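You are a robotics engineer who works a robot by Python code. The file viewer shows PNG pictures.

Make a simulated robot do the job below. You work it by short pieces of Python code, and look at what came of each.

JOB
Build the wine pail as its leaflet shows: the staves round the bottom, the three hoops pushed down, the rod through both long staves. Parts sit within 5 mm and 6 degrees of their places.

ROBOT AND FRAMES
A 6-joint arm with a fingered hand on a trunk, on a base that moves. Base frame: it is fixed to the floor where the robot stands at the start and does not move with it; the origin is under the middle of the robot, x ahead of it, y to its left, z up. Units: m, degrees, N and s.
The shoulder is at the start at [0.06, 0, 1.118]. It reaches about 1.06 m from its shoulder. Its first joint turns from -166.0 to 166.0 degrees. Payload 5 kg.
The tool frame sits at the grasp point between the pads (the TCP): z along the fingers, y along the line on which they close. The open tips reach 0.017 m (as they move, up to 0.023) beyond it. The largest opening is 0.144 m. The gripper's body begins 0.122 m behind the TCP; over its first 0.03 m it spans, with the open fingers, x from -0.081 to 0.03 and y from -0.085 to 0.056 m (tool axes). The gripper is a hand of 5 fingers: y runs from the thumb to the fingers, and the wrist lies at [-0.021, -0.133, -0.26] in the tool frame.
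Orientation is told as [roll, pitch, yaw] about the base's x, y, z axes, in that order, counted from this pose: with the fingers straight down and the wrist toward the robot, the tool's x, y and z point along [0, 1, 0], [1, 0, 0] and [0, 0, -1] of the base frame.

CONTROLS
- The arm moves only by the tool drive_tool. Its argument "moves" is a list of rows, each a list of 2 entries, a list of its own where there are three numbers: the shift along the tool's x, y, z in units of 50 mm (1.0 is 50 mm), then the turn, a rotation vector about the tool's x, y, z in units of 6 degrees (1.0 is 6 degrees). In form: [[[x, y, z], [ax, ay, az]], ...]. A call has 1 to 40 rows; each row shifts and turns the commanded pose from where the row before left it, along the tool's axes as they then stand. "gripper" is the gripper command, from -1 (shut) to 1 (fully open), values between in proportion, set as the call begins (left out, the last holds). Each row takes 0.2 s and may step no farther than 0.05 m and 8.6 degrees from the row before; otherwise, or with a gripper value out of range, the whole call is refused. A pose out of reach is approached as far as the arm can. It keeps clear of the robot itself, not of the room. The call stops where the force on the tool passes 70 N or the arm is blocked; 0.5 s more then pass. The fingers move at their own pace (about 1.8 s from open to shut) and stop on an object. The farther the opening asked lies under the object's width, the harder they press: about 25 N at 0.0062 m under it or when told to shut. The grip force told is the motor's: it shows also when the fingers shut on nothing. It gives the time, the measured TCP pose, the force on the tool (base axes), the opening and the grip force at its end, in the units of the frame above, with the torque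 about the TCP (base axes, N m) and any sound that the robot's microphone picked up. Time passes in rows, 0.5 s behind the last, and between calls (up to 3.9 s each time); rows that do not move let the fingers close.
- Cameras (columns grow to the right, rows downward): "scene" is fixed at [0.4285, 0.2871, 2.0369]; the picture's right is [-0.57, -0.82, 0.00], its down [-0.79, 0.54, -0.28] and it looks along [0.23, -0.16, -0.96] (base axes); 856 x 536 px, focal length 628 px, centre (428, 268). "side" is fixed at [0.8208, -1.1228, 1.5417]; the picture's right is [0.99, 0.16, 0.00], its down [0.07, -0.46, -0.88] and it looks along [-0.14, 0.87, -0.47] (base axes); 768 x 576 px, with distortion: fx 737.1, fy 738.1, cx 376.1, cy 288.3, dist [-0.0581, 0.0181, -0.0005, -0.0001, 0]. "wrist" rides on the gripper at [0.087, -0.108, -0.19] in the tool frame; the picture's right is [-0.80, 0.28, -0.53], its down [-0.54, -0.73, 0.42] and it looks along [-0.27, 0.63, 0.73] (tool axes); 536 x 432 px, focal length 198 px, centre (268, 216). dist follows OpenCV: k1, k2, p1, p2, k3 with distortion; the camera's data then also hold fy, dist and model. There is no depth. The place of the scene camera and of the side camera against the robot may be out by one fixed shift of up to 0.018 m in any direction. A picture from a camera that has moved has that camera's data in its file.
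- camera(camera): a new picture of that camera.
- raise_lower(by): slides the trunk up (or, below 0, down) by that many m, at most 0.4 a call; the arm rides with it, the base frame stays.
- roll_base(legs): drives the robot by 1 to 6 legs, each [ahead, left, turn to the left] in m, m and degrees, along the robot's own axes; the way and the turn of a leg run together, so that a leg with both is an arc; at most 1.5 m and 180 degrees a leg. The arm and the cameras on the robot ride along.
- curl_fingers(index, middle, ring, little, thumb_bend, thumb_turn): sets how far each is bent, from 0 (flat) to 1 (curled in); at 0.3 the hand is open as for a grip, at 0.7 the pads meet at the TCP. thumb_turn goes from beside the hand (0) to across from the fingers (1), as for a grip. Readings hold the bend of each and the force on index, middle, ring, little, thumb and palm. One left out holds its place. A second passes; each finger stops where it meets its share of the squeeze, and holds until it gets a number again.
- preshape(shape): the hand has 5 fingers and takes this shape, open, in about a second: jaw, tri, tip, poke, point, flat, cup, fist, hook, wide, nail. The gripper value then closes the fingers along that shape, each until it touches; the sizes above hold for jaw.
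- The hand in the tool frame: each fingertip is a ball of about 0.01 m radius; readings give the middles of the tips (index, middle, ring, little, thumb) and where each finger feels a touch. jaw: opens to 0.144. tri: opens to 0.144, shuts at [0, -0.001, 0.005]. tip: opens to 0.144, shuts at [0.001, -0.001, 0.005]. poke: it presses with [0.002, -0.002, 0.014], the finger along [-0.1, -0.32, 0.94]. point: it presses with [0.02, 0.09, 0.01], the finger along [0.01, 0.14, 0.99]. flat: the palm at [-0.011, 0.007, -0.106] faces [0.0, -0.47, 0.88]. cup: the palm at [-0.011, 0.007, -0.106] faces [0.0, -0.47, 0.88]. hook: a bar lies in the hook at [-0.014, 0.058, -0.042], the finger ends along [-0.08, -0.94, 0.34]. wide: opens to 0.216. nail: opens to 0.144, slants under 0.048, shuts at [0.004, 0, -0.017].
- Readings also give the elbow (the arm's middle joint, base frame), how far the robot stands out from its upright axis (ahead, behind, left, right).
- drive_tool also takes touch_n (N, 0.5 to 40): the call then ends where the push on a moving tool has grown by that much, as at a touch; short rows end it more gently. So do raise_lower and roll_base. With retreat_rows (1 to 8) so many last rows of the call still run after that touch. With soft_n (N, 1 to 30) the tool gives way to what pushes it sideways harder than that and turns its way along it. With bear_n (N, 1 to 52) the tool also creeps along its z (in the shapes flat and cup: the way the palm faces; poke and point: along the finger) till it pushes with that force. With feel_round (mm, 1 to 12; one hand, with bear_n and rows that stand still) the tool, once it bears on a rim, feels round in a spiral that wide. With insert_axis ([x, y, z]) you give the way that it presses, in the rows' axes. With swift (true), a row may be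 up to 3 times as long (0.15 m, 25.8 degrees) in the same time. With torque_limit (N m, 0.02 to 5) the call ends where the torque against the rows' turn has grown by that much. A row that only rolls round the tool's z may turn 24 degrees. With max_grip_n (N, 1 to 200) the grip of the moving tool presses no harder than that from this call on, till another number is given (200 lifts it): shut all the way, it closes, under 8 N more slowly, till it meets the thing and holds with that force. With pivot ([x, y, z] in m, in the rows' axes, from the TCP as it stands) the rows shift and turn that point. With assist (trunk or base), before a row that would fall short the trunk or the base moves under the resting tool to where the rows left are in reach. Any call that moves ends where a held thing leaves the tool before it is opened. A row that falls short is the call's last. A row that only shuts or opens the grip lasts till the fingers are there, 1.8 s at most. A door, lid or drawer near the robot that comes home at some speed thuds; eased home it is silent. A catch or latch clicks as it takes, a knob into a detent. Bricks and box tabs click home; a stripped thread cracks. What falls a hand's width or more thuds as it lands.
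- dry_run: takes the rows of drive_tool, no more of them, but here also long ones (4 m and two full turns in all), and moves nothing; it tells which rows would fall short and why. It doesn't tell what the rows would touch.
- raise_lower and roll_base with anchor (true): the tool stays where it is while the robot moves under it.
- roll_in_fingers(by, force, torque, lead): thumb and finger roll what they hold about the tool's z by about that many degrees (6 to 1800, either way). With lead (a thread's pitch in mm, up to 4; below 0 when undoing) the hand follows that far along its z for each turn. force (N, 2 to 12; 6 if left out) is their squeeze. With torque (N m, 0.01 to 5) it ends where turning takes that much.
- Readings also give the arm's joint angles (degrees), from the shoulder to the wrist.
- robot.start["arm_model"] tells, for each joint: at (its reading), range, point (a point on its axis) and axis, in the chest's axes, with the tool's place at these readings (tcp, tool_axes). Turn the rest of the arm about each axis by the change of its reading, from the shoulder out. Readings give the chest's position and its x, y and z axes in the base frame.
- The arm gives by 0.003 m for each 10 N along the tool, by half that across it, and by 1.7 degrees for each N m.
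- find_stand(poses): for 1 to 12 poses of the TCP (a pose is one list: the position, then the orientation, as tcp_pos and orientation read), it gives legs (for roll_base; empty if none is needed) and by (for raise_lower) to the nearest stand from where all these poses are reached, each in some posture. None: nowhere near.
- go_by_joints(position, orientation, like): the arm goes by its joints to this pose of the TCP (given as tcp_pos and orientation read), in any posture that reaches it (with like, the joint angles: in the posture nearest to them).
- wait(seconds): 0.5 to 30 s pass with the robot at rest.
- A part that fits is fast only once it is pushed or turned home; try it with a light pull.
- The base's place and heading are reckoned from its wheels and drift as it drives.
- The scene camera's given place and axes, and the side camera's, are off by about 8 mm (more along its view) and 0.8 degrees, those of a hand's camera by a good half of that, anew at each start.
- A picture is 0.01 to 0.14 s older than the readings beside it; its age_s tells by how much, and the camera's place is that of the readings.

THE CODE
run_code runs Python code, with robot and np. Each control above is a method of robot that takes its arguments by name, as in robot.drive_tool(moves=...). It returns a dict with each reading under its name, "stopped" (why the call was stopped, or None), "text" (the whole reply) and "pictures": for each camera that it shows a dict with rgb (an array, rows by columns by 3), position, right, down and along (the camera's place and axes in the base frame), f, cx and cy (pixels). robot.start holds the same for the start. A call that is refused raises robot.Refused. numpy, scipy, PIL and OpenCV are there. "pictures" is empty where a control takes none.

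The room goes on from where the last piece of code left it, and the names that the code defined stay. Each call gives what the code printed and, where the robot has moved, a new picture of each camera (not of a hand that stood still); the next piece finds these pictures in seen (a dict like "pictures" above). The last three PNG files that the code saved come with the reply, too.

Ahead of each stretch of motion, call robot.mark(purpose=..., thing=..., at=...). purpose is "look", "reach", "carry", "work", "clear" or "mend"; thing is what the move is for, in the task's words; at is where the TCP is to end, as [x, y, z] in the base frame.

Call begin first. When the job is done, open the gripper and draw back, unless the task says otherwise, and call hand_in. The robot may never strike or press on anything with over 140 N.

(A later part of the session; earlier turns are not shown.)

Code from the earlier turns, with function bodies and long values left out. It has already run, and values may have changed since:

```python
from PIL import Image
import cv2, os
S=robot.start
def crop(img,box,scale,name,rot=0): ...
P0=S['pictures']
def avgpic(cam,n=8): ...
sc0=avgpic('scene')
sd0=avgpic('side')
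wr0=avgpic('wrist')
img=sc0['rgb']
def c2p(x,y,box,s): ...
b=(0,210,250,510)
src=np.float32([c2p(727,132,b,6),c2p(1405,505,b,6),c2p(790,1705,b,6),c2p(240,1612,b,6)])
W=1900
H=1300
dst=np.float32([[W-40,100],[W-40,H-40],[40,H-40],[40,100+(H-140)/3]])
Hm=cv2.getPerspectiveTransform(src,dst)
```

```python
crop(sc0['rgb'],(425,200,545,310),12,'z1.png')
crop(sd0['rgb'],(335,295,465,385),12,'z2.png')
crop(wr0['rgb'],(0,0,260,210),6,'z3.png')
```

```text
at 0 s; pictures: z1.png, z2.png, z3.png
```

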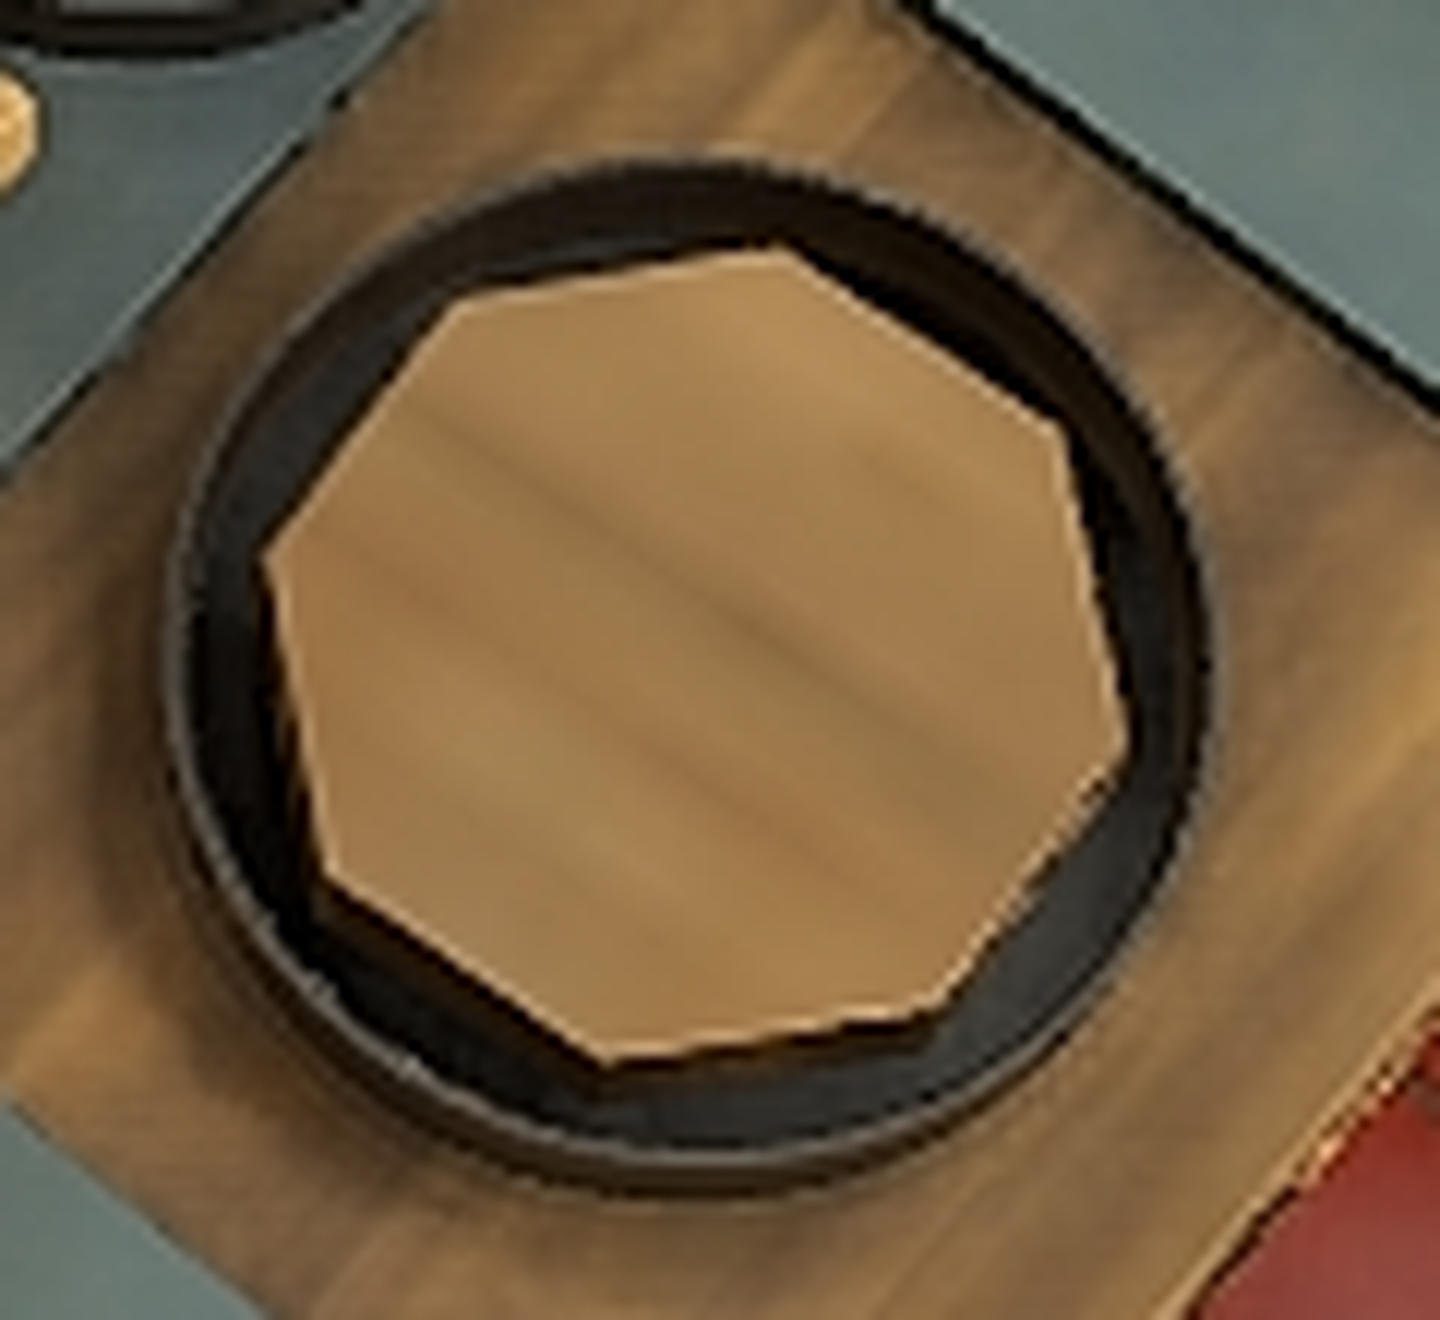

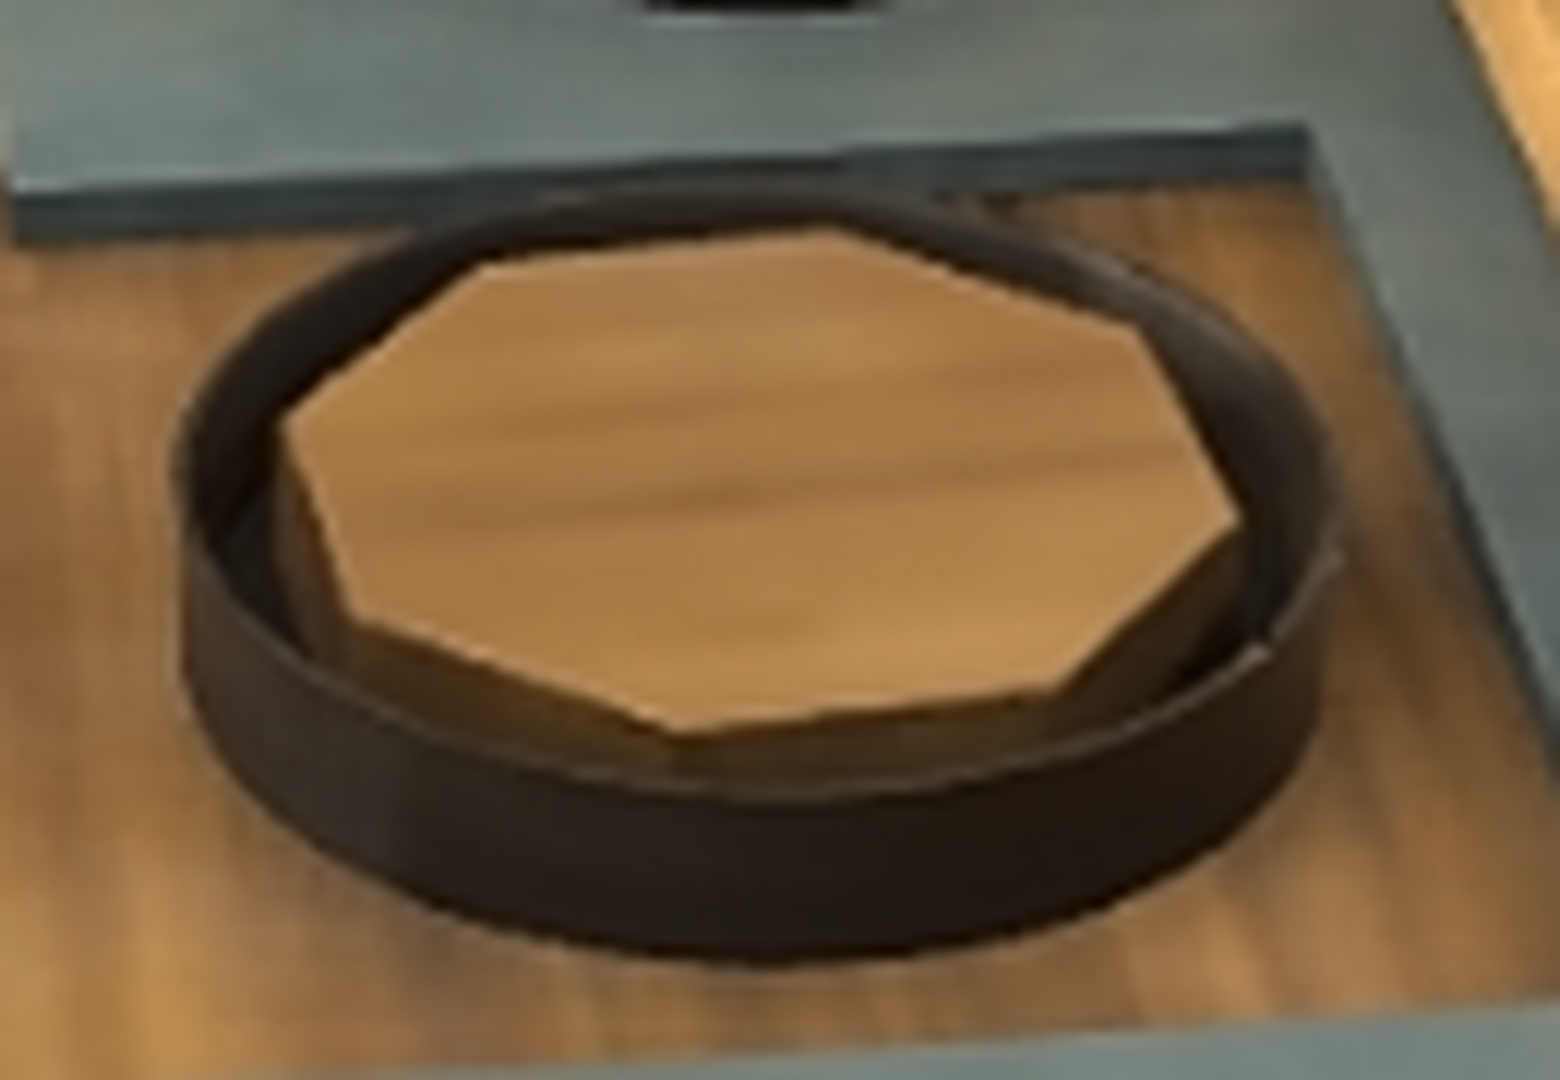

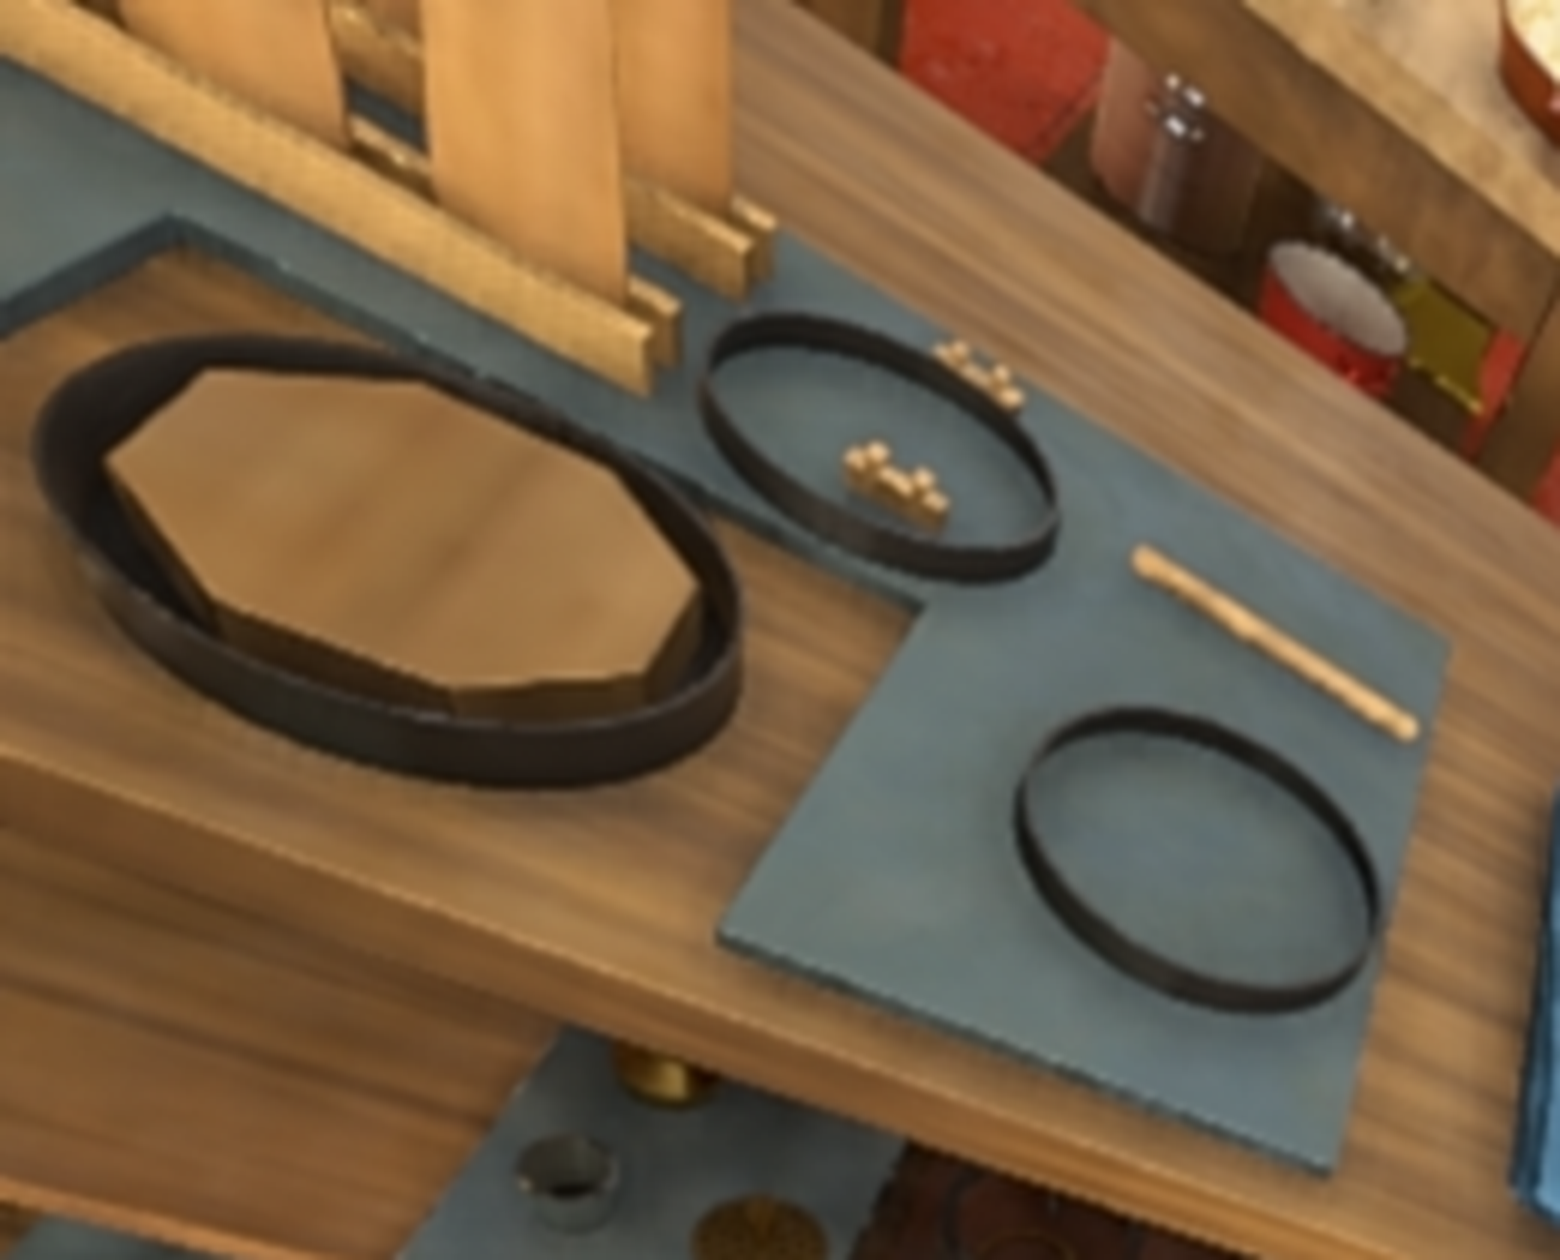

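```python
from scipy.spatial.transform import Rotation as Rot
from scipy.optimize import least_squares
np.set_printoptions(precision=4,suppress=True,linewidth=160)
def mkcam(p):
    R=np.array([p['right'],p['down'],p['along']],float)
    u,s,vt=np.linalg.svd(R); R=u@vt
    return dict(R=R,t=np.array(p['position'],float),fx=p['f'],fy=p.get('fy',p['f']),cx=p['cx'],cy=p['cy'],dist=np.array(p.get('dist',np.zeros(5)),float))
def proj(c,X):
    X=np.atleast_2d(X); q=(X-c['t'])@c['R'].T
    x=q[:,0]/q[:,2]; y=q[:,1]/q[:,2]; k1,k2,p1,p2,k3=c['dist']; r2=x*x+y*y
    d=1+k1*r2+k2*r2**2+k3*r2**3
    xd=x*d+2*p1*x*y+p2*(r2+2*x*x); yd=y*d+p1*(r2+2*y*y)+2*p2*x*y
    return np.c_[c['fx']*xd+c['cx'],c['fy']*yd+c['cy']]
def ray(c,uv):
    K=np.array([[c['fx'],0,c['cx']],[0,c['fy'],c['cy']],[0,0,1]])
    n=cv2.undistortPoints(np.array(uv,float).reshape(1,1,2),K,c['dist']).ravel()
    d=c['R'].T@np.array([n[0],n[1],1]); return d/np.linalg.norm(d)
def tri(obs):
    A=np.zeros((3,3));b=np.zeros(3)
    for c,uv in obs:
        d=ray(c,uv);M=np.eye(3)-np.outer(d,d);A+=M;b+=M@c['t']
    X=np.linalg.solve(A,b)
    return X,[ (proj(c,X)[0]-uv).round(1) for c,uv in obs]
def onz(c,uv,z):
    d=ray(c,uv); return c['t']+d*(z-c['t'][2])/d[2]
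C0={'scene':mkcam(sc0),'side':mkcam(sd0),'wrist':mkcam(wr0)}
def cp(x,y,x0,y0,s): return np.array([x0+x/s,y0+y/s])
octS=[(457,298),(266,555),(327,872),(605,1065),(942,1008),(1132,750),(1060,432),(785,245)]
octD=[(1241,520),(1135,325),(835,228),(485,266),(285,428),(355,617),(680,735),(1055,690)]
octW=[(610,470),(420,383),(200,372),(105,460),(220,605),(455,685),(645,675),(698,582)]
OBS={}
for i in range(8):
    OBS['oct%d'%i]={'scene':cp(*octS[i],425,200,12),'side':cp(*octD[i],335,295,12),'wrist':cp(*octW[i],0,0,6)}
for k,o in OBS.items():
    print(k,tri([(C0[c],o[c]) for c in ['scene','side']]),tri([(C0[c],o[c]) for c in o]))
crop(sc0['rgb'],(390,40,640,260),6,'z1.png')
crop(sd0['rgb'],(335,320,665,500),5,'z2.png')
crop(sc0['rgb'],(230,250,490,445),6,'z3.png')
```

```text
oct0 (array([ 0.752 , -0.0186,  0.8565]), [array([-1.1, -1.1]), array([-1.7,  0.4])]) (array([ 0.7515, -0.0154,  0.8615]), [array([-2.1, -0.9]), array([-1.7, -3. ]), array([2.3, 3.7])])
oct1 (array([0.7321, 0.0337, 0.8574]), [array([-0.8, -0.8]), array([-1.3,  0.3])]) (array([0.732 , 0.0357, 0.8619]), [array([-1.5, -1. ]), array([-1.2, -2.4]), array([1.8, 3.3])])
oct2 (array([0.6828, 0.0568, 0.8567]), [array([-1.1, -1.1]), array([-1.6,  0.3])]) (array([0.6824, 0.0588, 0.8608]), [array([-1.8, -0.9]), array([-1.6, -2.2]), array([2.6, 3.4])])
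oct3 (array([0.6308, 0.0384, 0.8558]), [array([-1.1, -1. ]), array([-1.6,  0.2])]) (array([0.6317, 0.0396, 0.8608]), [array([-1.7, -1.7]), array([-1. , -2.4]), array([1.4, 3.9])])
oct4 (array([ 0.6082, -0.0123,  0.8549]), [array([-1.4, -1.2]), array([-1.9,  0.2])]) (array([ 0.6095, -0.0108,  0.8604]), [array([-2.1, -2. ]), array([-1.1, -2.7]), array([1. , 4.1])])
oct5 (array([ 0.6266, -0.0636,  0.8556]), [array([-1.8, -1.5]), array([-2.6,  0.3])]) (array([ 0.6282, -0.0615,  0.8621]), [array([-2.7, -2.6]), array([-1.5, -3.5]), array([0.9, 4.7])])
oct6 (array([ 0.6774, -0.0871,  0.8557]), [array([-1.6, -1.5]), array([-2.6,  0.4])]) (array([ 0.6779, -0.084 ,  0.8612]), [array([-2.7, -1.8]), array([-2. , -3.3]), array([1.7, 4. ])])
oct7 (array([ 0.7291, -0.069 ,  0.8568]), [array([-1.3, -1.3]), array([-2.2,  0.4])]) (array([ 0.7289, -0.0652,  0.8622]), [array([-2.6, -1.2]), array([-2. , -3.5]), array([2.3, 3.9])])
at 0 s; pictures: z1.png, z2.png, z3.png
```

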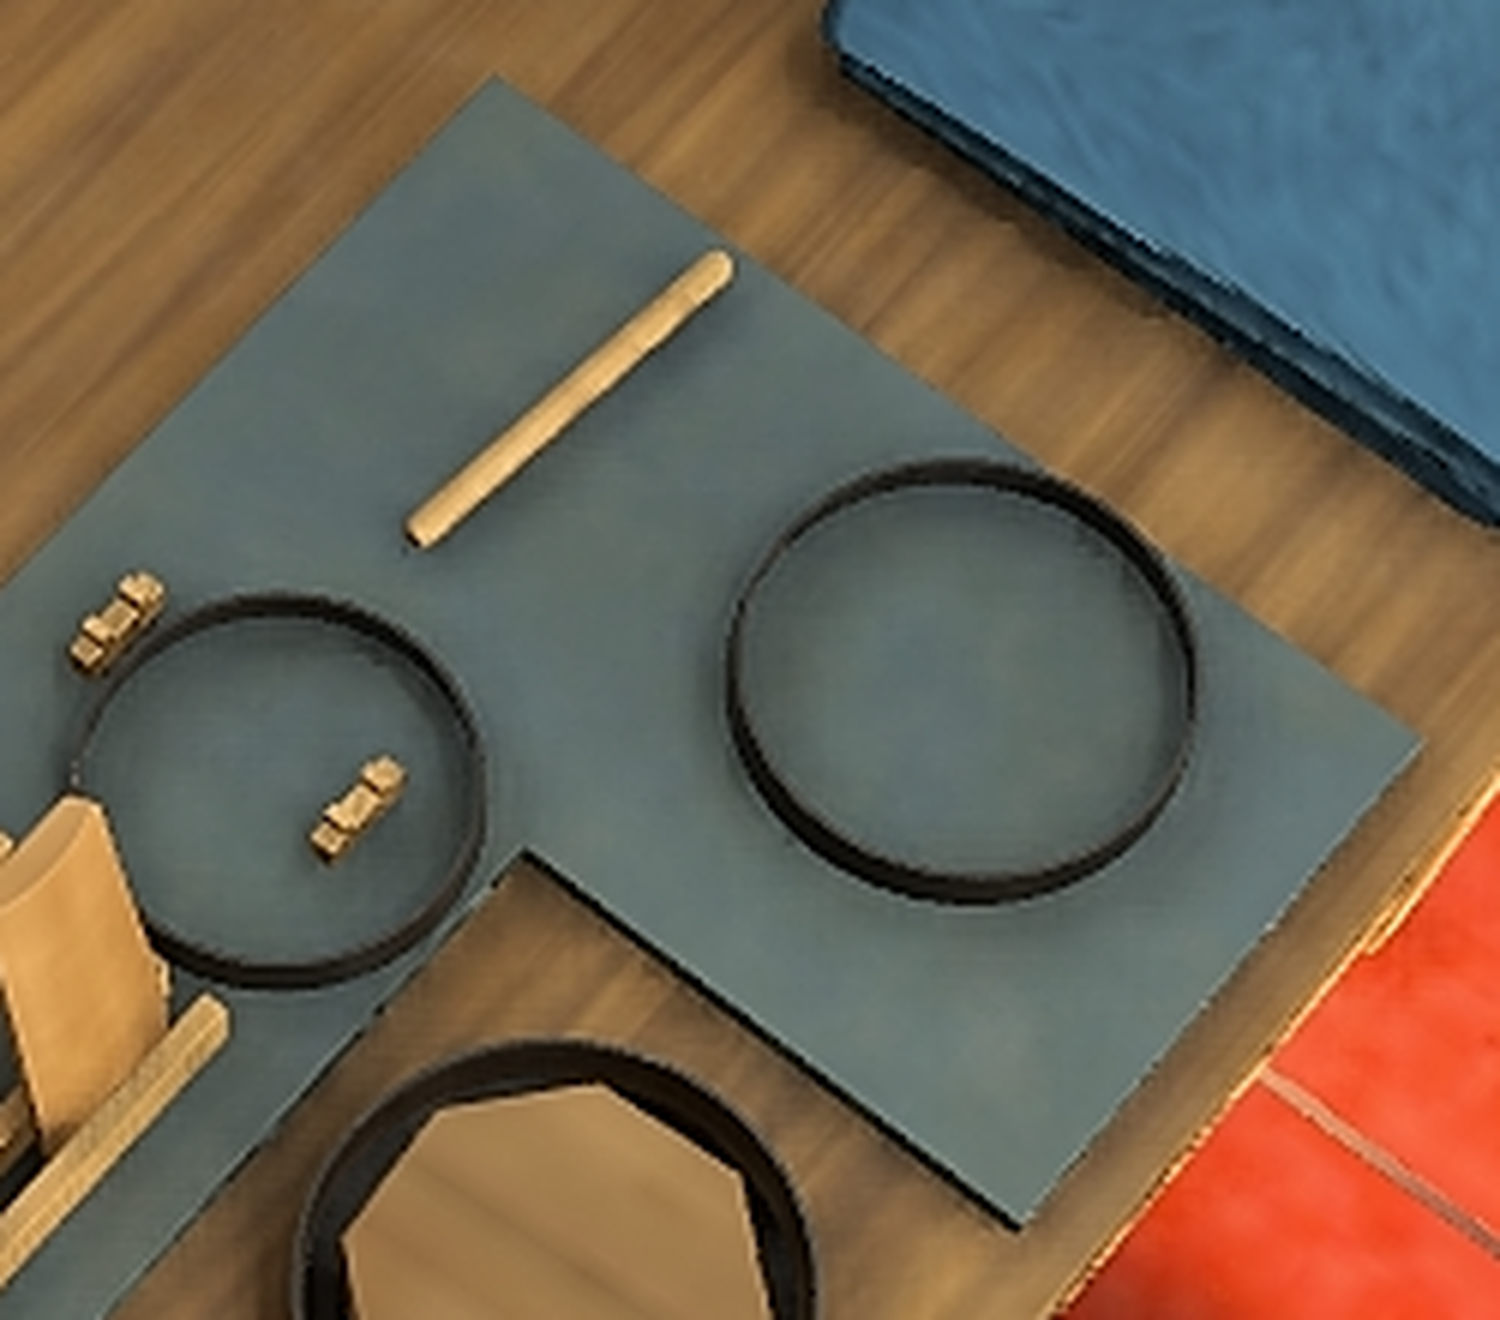

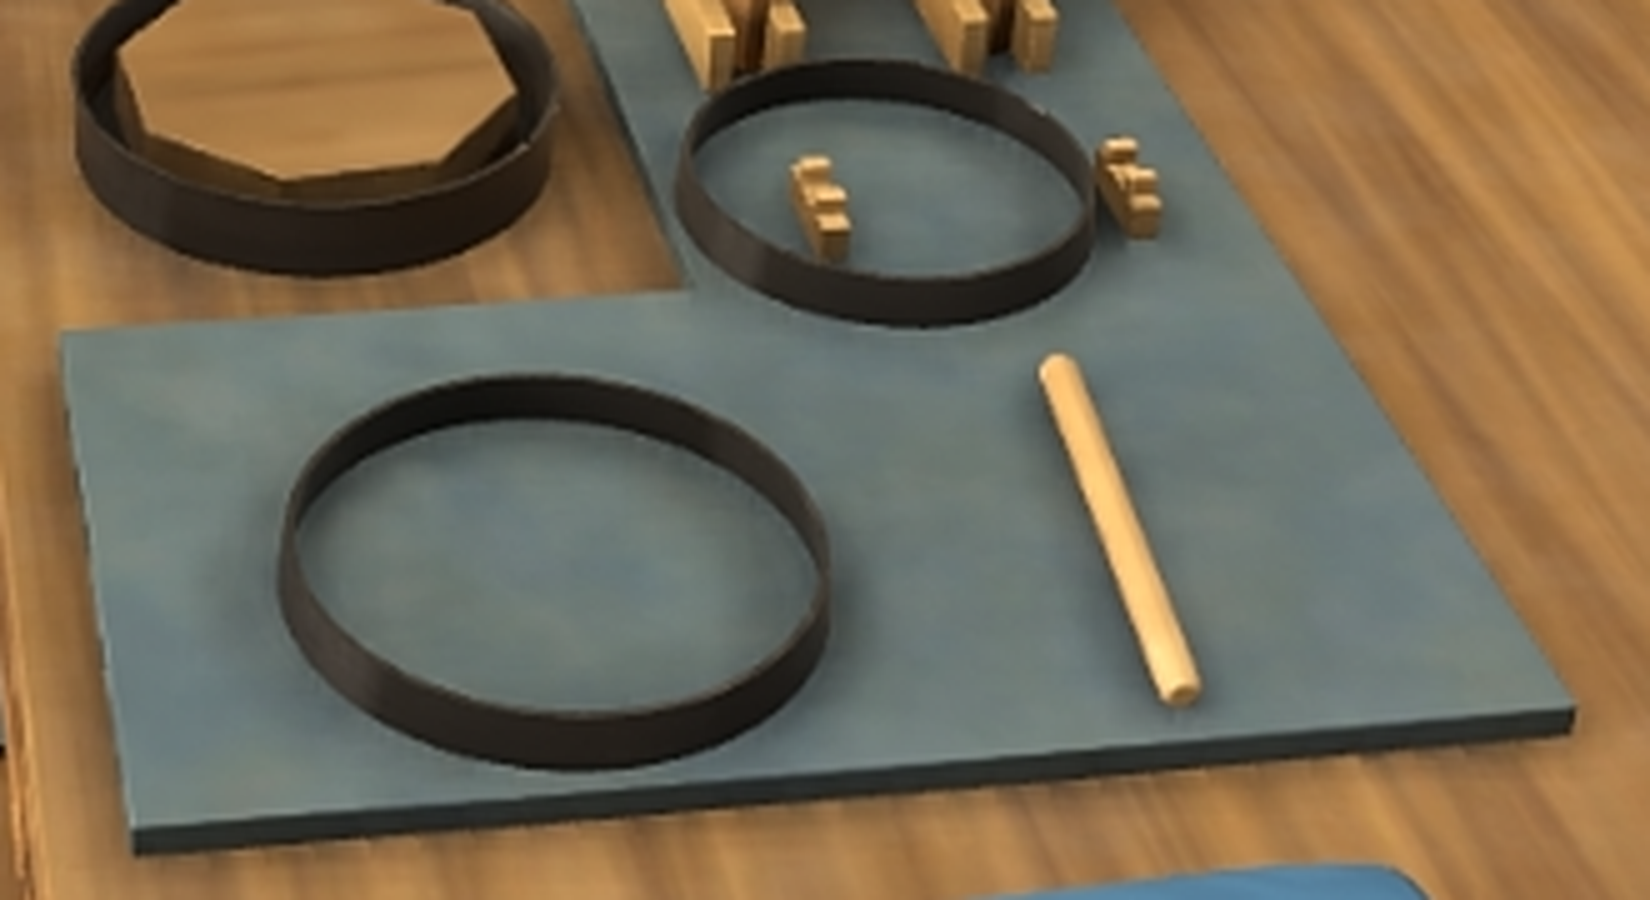

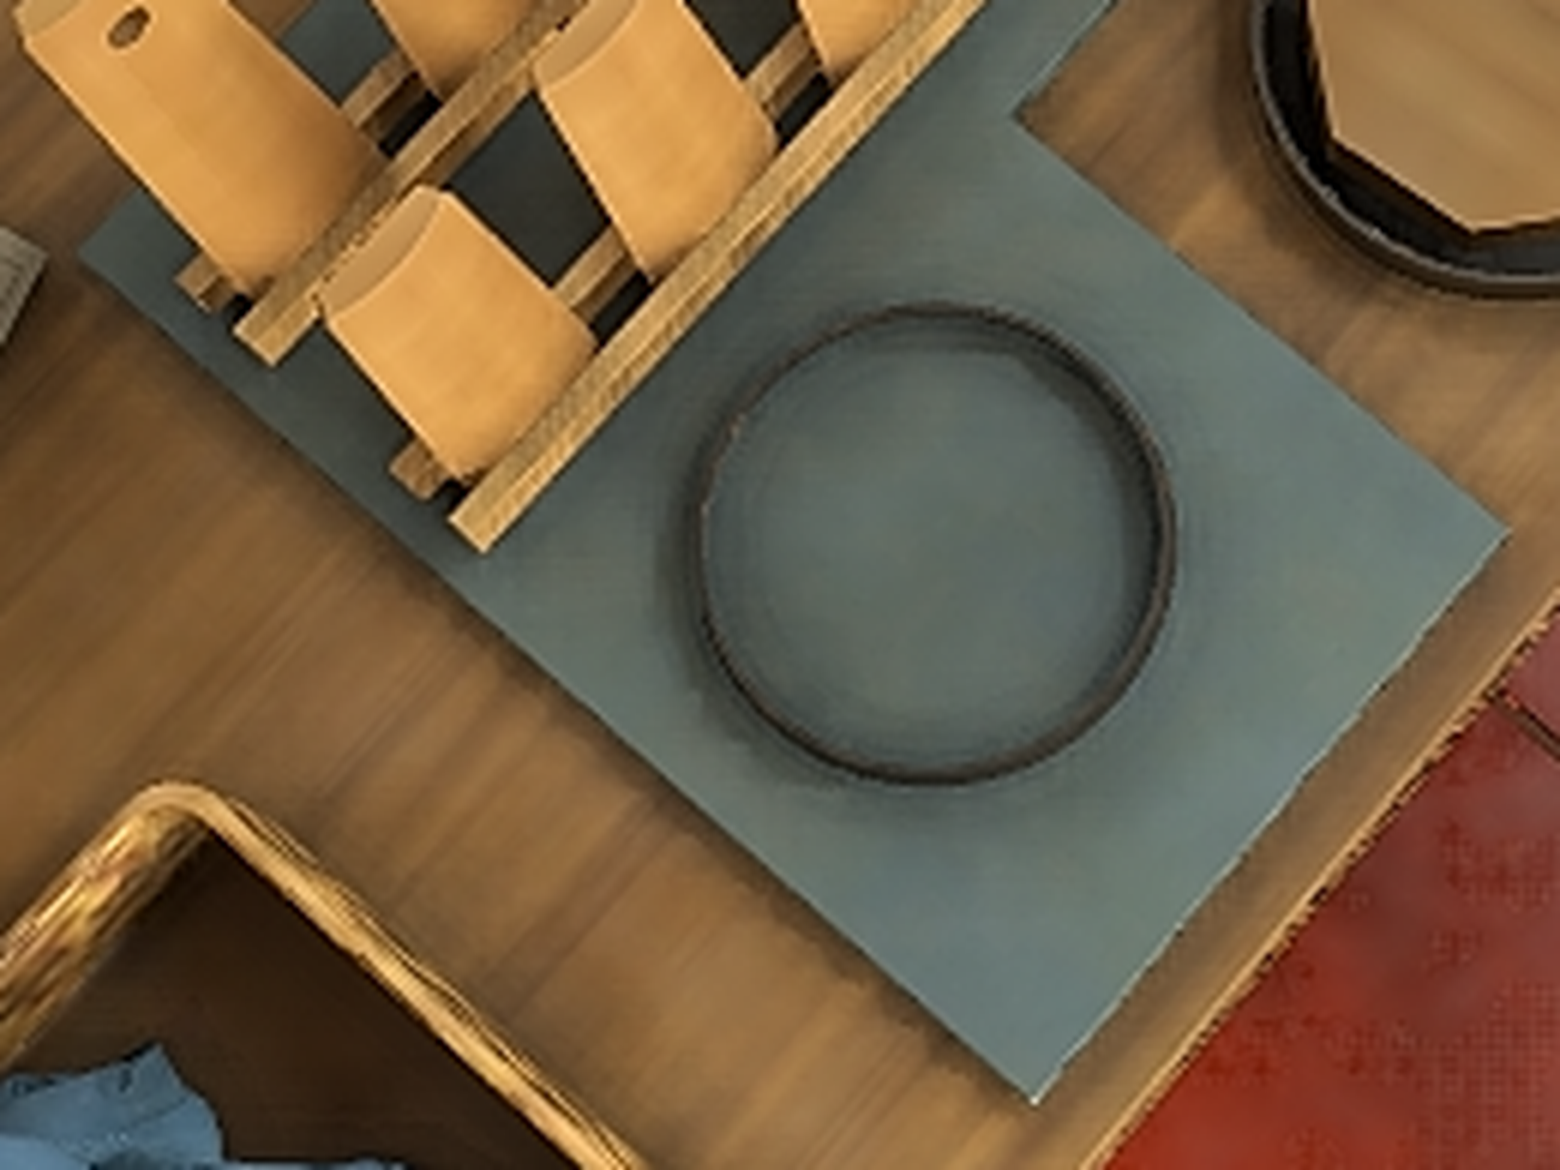

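```python
crop(sd0['rgb'],(320,240,460,330),10,'z1.png')
crop(sc0['rgb'],(730,90,856,240),9,'z2.png')
crop(sd0['rgb'],(0,130,260,400),5,'z3.png')
```

```text
at 0 s; pictures: z1.png, z2.png, z3.png
```

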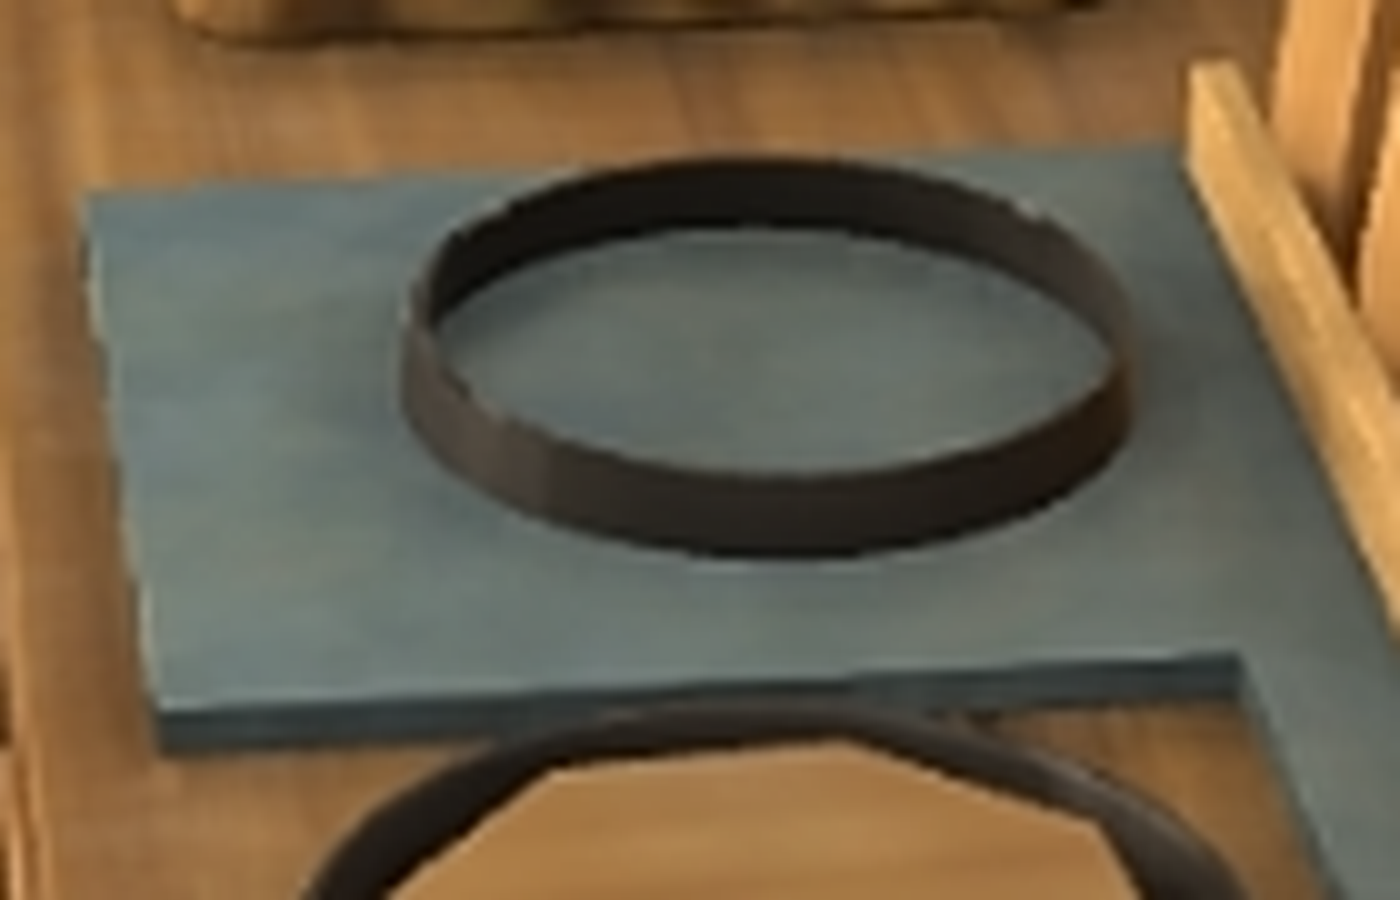

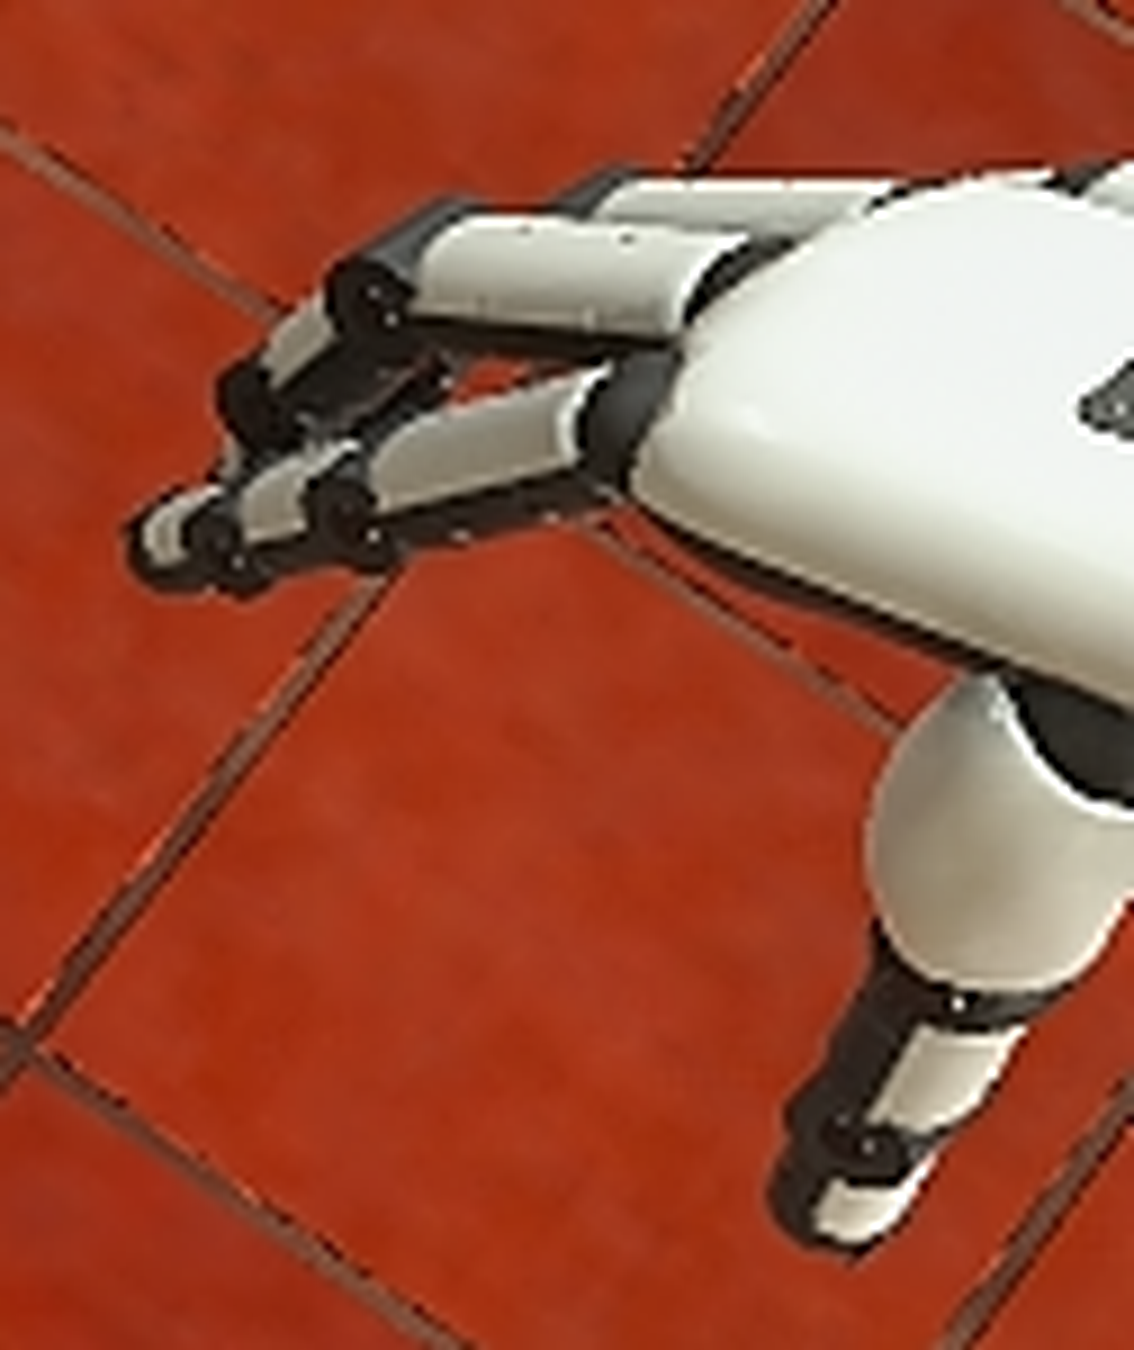

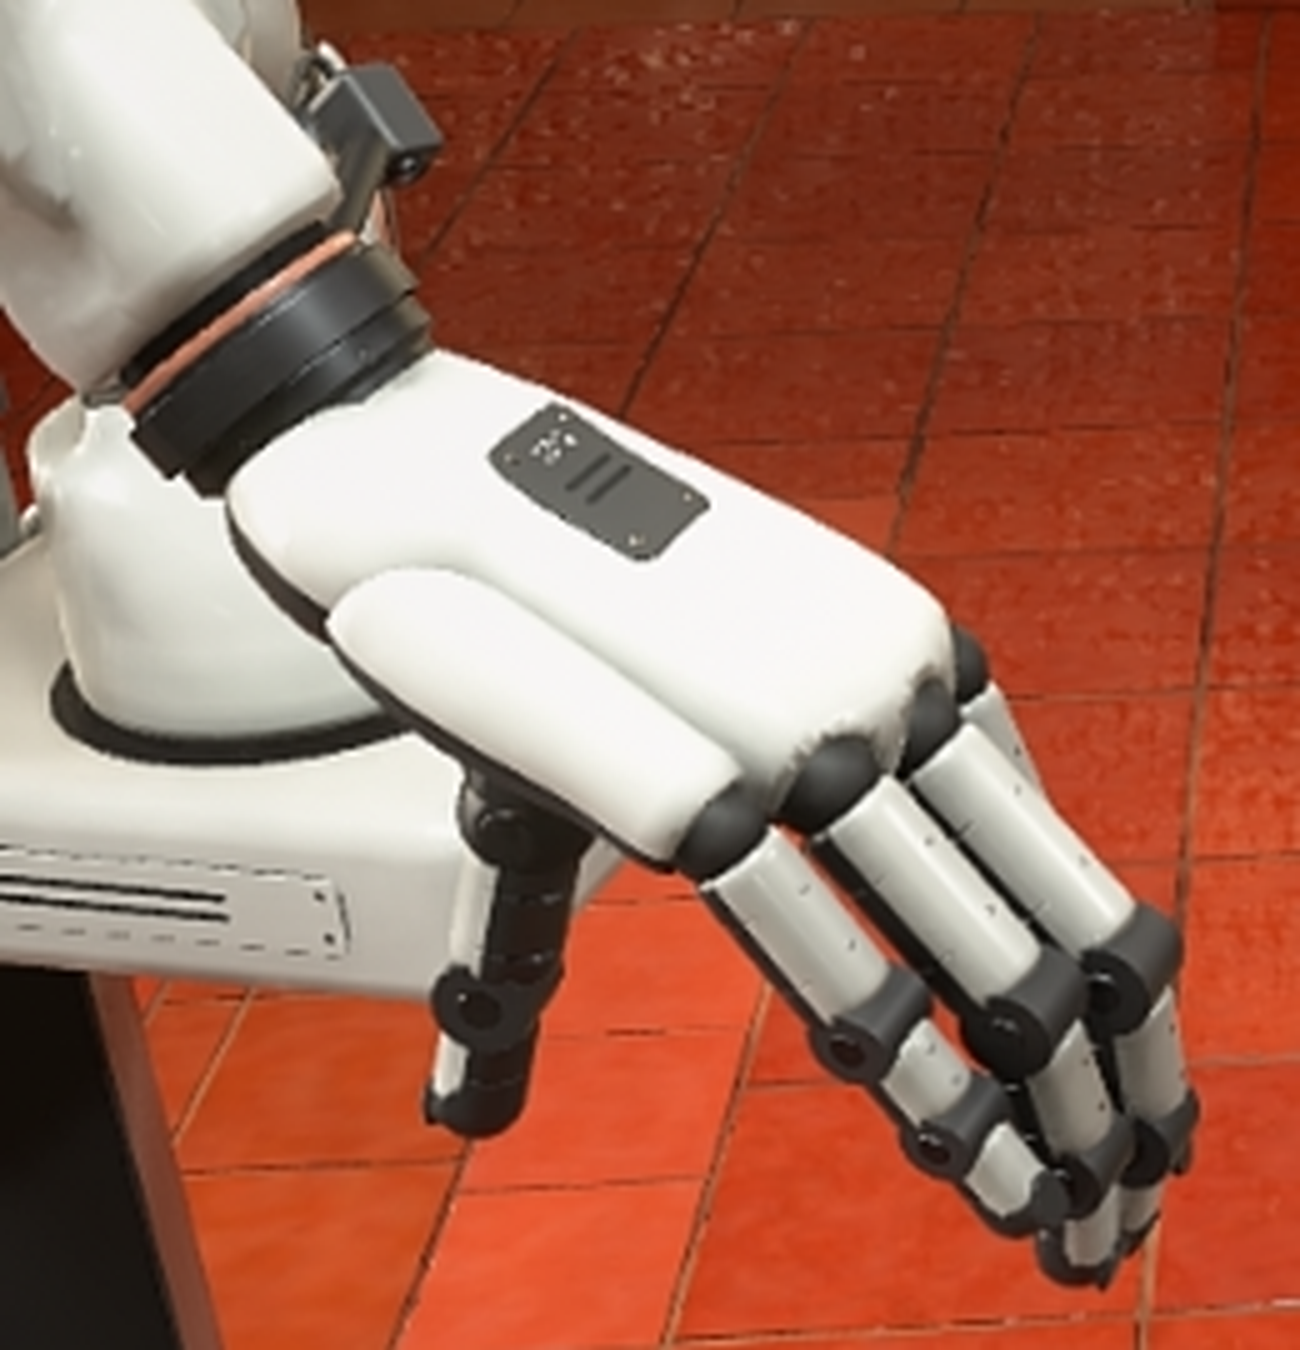

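```python
for k,v in dict(A=(495,75),B=(1422,742),C=(1020,1218),D=(525,848)).items(): OBS['mat'+k]={'scene':cp(*v,390,40,6)}
for k,v in dict(E=(1013,117),F=(1510,530),G=(1035,1105),H=(78,252)).items(): OBS['mat'+k]={'scene':cp(*v,230,250,6)}
for k,v in dict(A=(1577,706),B=(133,828),C=(61,331),D=(692,290)).items(): OBS['mat'+k]['side']=cp(*v,335,320,5)
for k,v in dict(E=(1243,652),F=(157,712),G=(82,198)).items(): OBS['mat'+k]['side']=cp(*v,320,240,10)
for k,v in dict(A=(1452,642),B=(1335,1165),C=(718,930),D=(925,600),E=(172,215)).items(): OBS['mat'+k]['wrist']=cp(*v,0,0,6)
stS={'F0':[(1238,297),(1125,410),(1272,308),(1140,440)],'F1':[(1005,540),(888,652),(1038,550),(905,685)],'F2':[(772,793),(655,907),(803,803),(668,938)],'F3':[(523,1055),(402,1175),(555,1065),(415,1205)],
'B0':[(962,83),(852,192),(995,92),(866,222)],'B1':[(675,222),(562,332),(712,235),(578,368)],'B2':[(492,563),(375,680),(525,573),(390,710)],'B3':[(163,738),(48,852),(200,750),(65,890)]}
stD={'F0':[(585,685),(540,617),(555,695),(503,617)],'F1':[(492,548),(452,487),(460,555),(420,487)],'F2':[(418,425),(380,367),(385,432),(347,368)],'F3':[(346,315),(310,260),(315,320),(277,260)],
'B0':[(950,670),(897,602),(918,680),(860,603)],'B1':[(890,362),(842,310),(855,370),(806,310)],'B2':[(743,412),(700,358),(712,420),(668,360)],'B3':[(693,147),(655,103),(662,153),(625,104)]}
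for s in stS:
    for j in range(4): OBS[s+'_%d'%j]={'scene':cp(*stS[s][j],225,130,7),'side':cp(*stD[s][j],420,150,7)}
RB=np.array([[0,1,0],[1,0,0],[0,0,-1.]]).T
def ori2R(o): return Rot.from_euler('xyz',o,degrees=True).as_matrix()@RB
def R2ori(R): return Rot.from_matrix(R@RB.T).as_euler('xyz',degrees=True)
def tipsW(r): return np.array(r['tcp_pos'])+np.array(r['fingertips'])@ori2R(r['orientation']).T
T0=tipsW(S)
for c in ['scene','side','wrist']: print(c,proj(C0[c],T0))
KNOWN=[('scene',T0[4],cp(828,1200,730,90,9),1.0),('scene',T0[0],cp(168,545,730,90,9),1.0),('side',T0[4],cp(478,1092,0,130,5),1.0),('side',T0[3],cp(1010,1195,0,130,5),1.5),('side',T0[2],cp(1078,1245,0,130,5),1.5)]
def pert(c,x):
    d=dict(c); d['R']=Rot.from_rotvec(x[:3]).as_matrix()@c['R']; d['t']=c['t']+x[3:6]; return d
names=[k for k in OBS if len(OBS[k])>1]
X0=np.array([tri([(C0[c],u) for c,u in OBS[k].items()])[0] for k in names])
def res(x):
    cs={c:pert(C0[c],x[6*i:6*i+6]) for i,c in enumerate(['scene','side','wrist'])}
    X=x[18:].reshape(-1,3); r=[]
    for k,P in zip(names,X):
        for c,u in OBS[k].items(): r+=list((proj(cs[c],P)[0]-u)/0.5)
    for c,P,u,s in KNOWN: r+=list((proj(cs[c],P)[0]-u)/s)
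    r+=list(x[0:3]/0.009)+list(x[3:6]/0.010)+list(x[6:9]/0.009)+list(x[9:12]/0.010)+list(x[12:15]/0.005)+list(x[15:18]/0.003)
    for pre in ['mat','oct']:
        z=np.array([P[2] for k,P in zip(names,X) if k.startswith(pre)]); r+=list((z-z.mean())/0.0003)
    return np.array(r)
sol=least_squares(res,np.r_[np.zeros(18),X0.ravel()],loss='soft_l1',f_scale=2,x_scale=0.01)
print(sol.x[:18].reshape(3,6),np.sqrt(np.mean(sol.fun**2)))
C1={c:pert(C0[c],sol.x[6*i:6*i+6]) for i,c in enumerate(['scene','side','wrist'])}
PT=dict(zip(names,sol.x[18:].reshape(-1,3)))
for k in PT: print(k,PT[k])
for c,P,u,s in KNOWN: print(c,proj(C1[c],P)[0]-u)
```

```text
scene [[732.0966 145.2874]
 [741.9758 137.7834]
 [753.6384 128.7749]
 [772.4544 115.4954]
 [804.0911 215.3182]]
side [[241.263  359.9326]
 [235.5304 373.0918]
 [228.7573 380.2212]
 [216.9642 371.3419]
 [108.416  350.5753]]
wrist [[277.6695 208.047 ]
 [290.6332 217.3965]
 [305.6081 223.8917]
 [330.0176 226.409 ]
 [241.4081 338.9647]]
[[-0.0054  0.0126  0.013   0.005   0.0044 -0.0074]
 [-0.0012 -0.0011  0.002   0.0144  0.0008 -0.0019]
 [ 0.0024 -0.0024 -0.0046  0.0003 -0.0059 -0.0006]] 0.5291182811059741
oct0 [ 0.77   -0.0049  0.8501]
oct1 [0.7499 0.0469 0.8501]
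oct2 [0.6992 0.0702 0.8501]
oct3 [0.6476 0.0503 0.85  ]
oct4 [ 0.6254 -0.0013  0.8499]
oct5 [ 0.6451 -0.0523  0.8501]
oct6 [ 0.6956 -0.0752  0.85  ]
oct7 [ 0.7475 -0.0554  0.8501]
matA [ 1.0987 -0.2596  0.8306]
matB [ 0.6968 -0.3723  0.8306]
matC [ 0.6331 -0.1486  0.8307]
matD [ 0.8373 -0.0892  0.8306]
matE [0.769  0.1498 0.8306]
matF [0.5632 0.0929 0.8306]
matG [0.4985 0.317  0.8306]
F0_0 [0.8711 0.0671 1.0008]
F0_1 [0.86   0.1081 1.0007]
F0_2 [0.8639 0.0614 1.0001]
F0_3 [0.851  0.1091 0.9997]
F1_0 [0.847  0.1522 1.0003]
F1_1 [0.8366 0.1926 1.0008]
F1_2 [0.8394 0.1467 1.0003]
F1_3 [0.8275 0.1936 0.9996]
F2_0 [0.8233 0.2362 0.9999]
F2_1 [0.8123 0.2754 1.0017]
F2_2 [0.8157 0.231  0.9997]
F2_3 [0.8036 0.2768 1.0006]
F3_0 [0.7995 0.3216 0.9991]
F3_1 [0.7879 0.3609 1.0018]
F3_2 [0.7919 0.3163 0.9995]
F3_3 [0.7792 0.362  1.0011]
B0_0 [0.9625 0.0934 1.    ]
B0_1 [0.9514 0.1337 1.0004]
B0_2 [0.955  0.0876 0.9996]
B0_3 [0.9424 0.1349 0.999 ]
B1_0 [0.9458 0.1814 1.0476]
B1_1 [0.9354 0.2195 1.0475]
B1_2 [0.9372 0.1756 1.0473]
B1_3 [0.9257 0.2211 1.0462]
B2_0 [0.9146 0.263  0.9996]
B2_1 [0.9033 0.3031 0.9998]
B2_2 [0.9068 0.2573 0.9993]
B2_3 [0.8946 0.304  0.9985]
B3_0 [0.8975 0.3519 1.0467]
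B3_1 [0.8869 0.3882 1.0477]
B3_2 [0.8893 0.346  1.0467]
B3_3 [0.8775 0.3896 1.0461]
scene [ 0.1494 -0.6617]
scene [0.4794 0.4011]
side [0.2205 0.4084]
side [0.8326 0.549 ]
side [-0.5029 -0.4596]
at 0 s; pictures: none, as the robot has not moved
```

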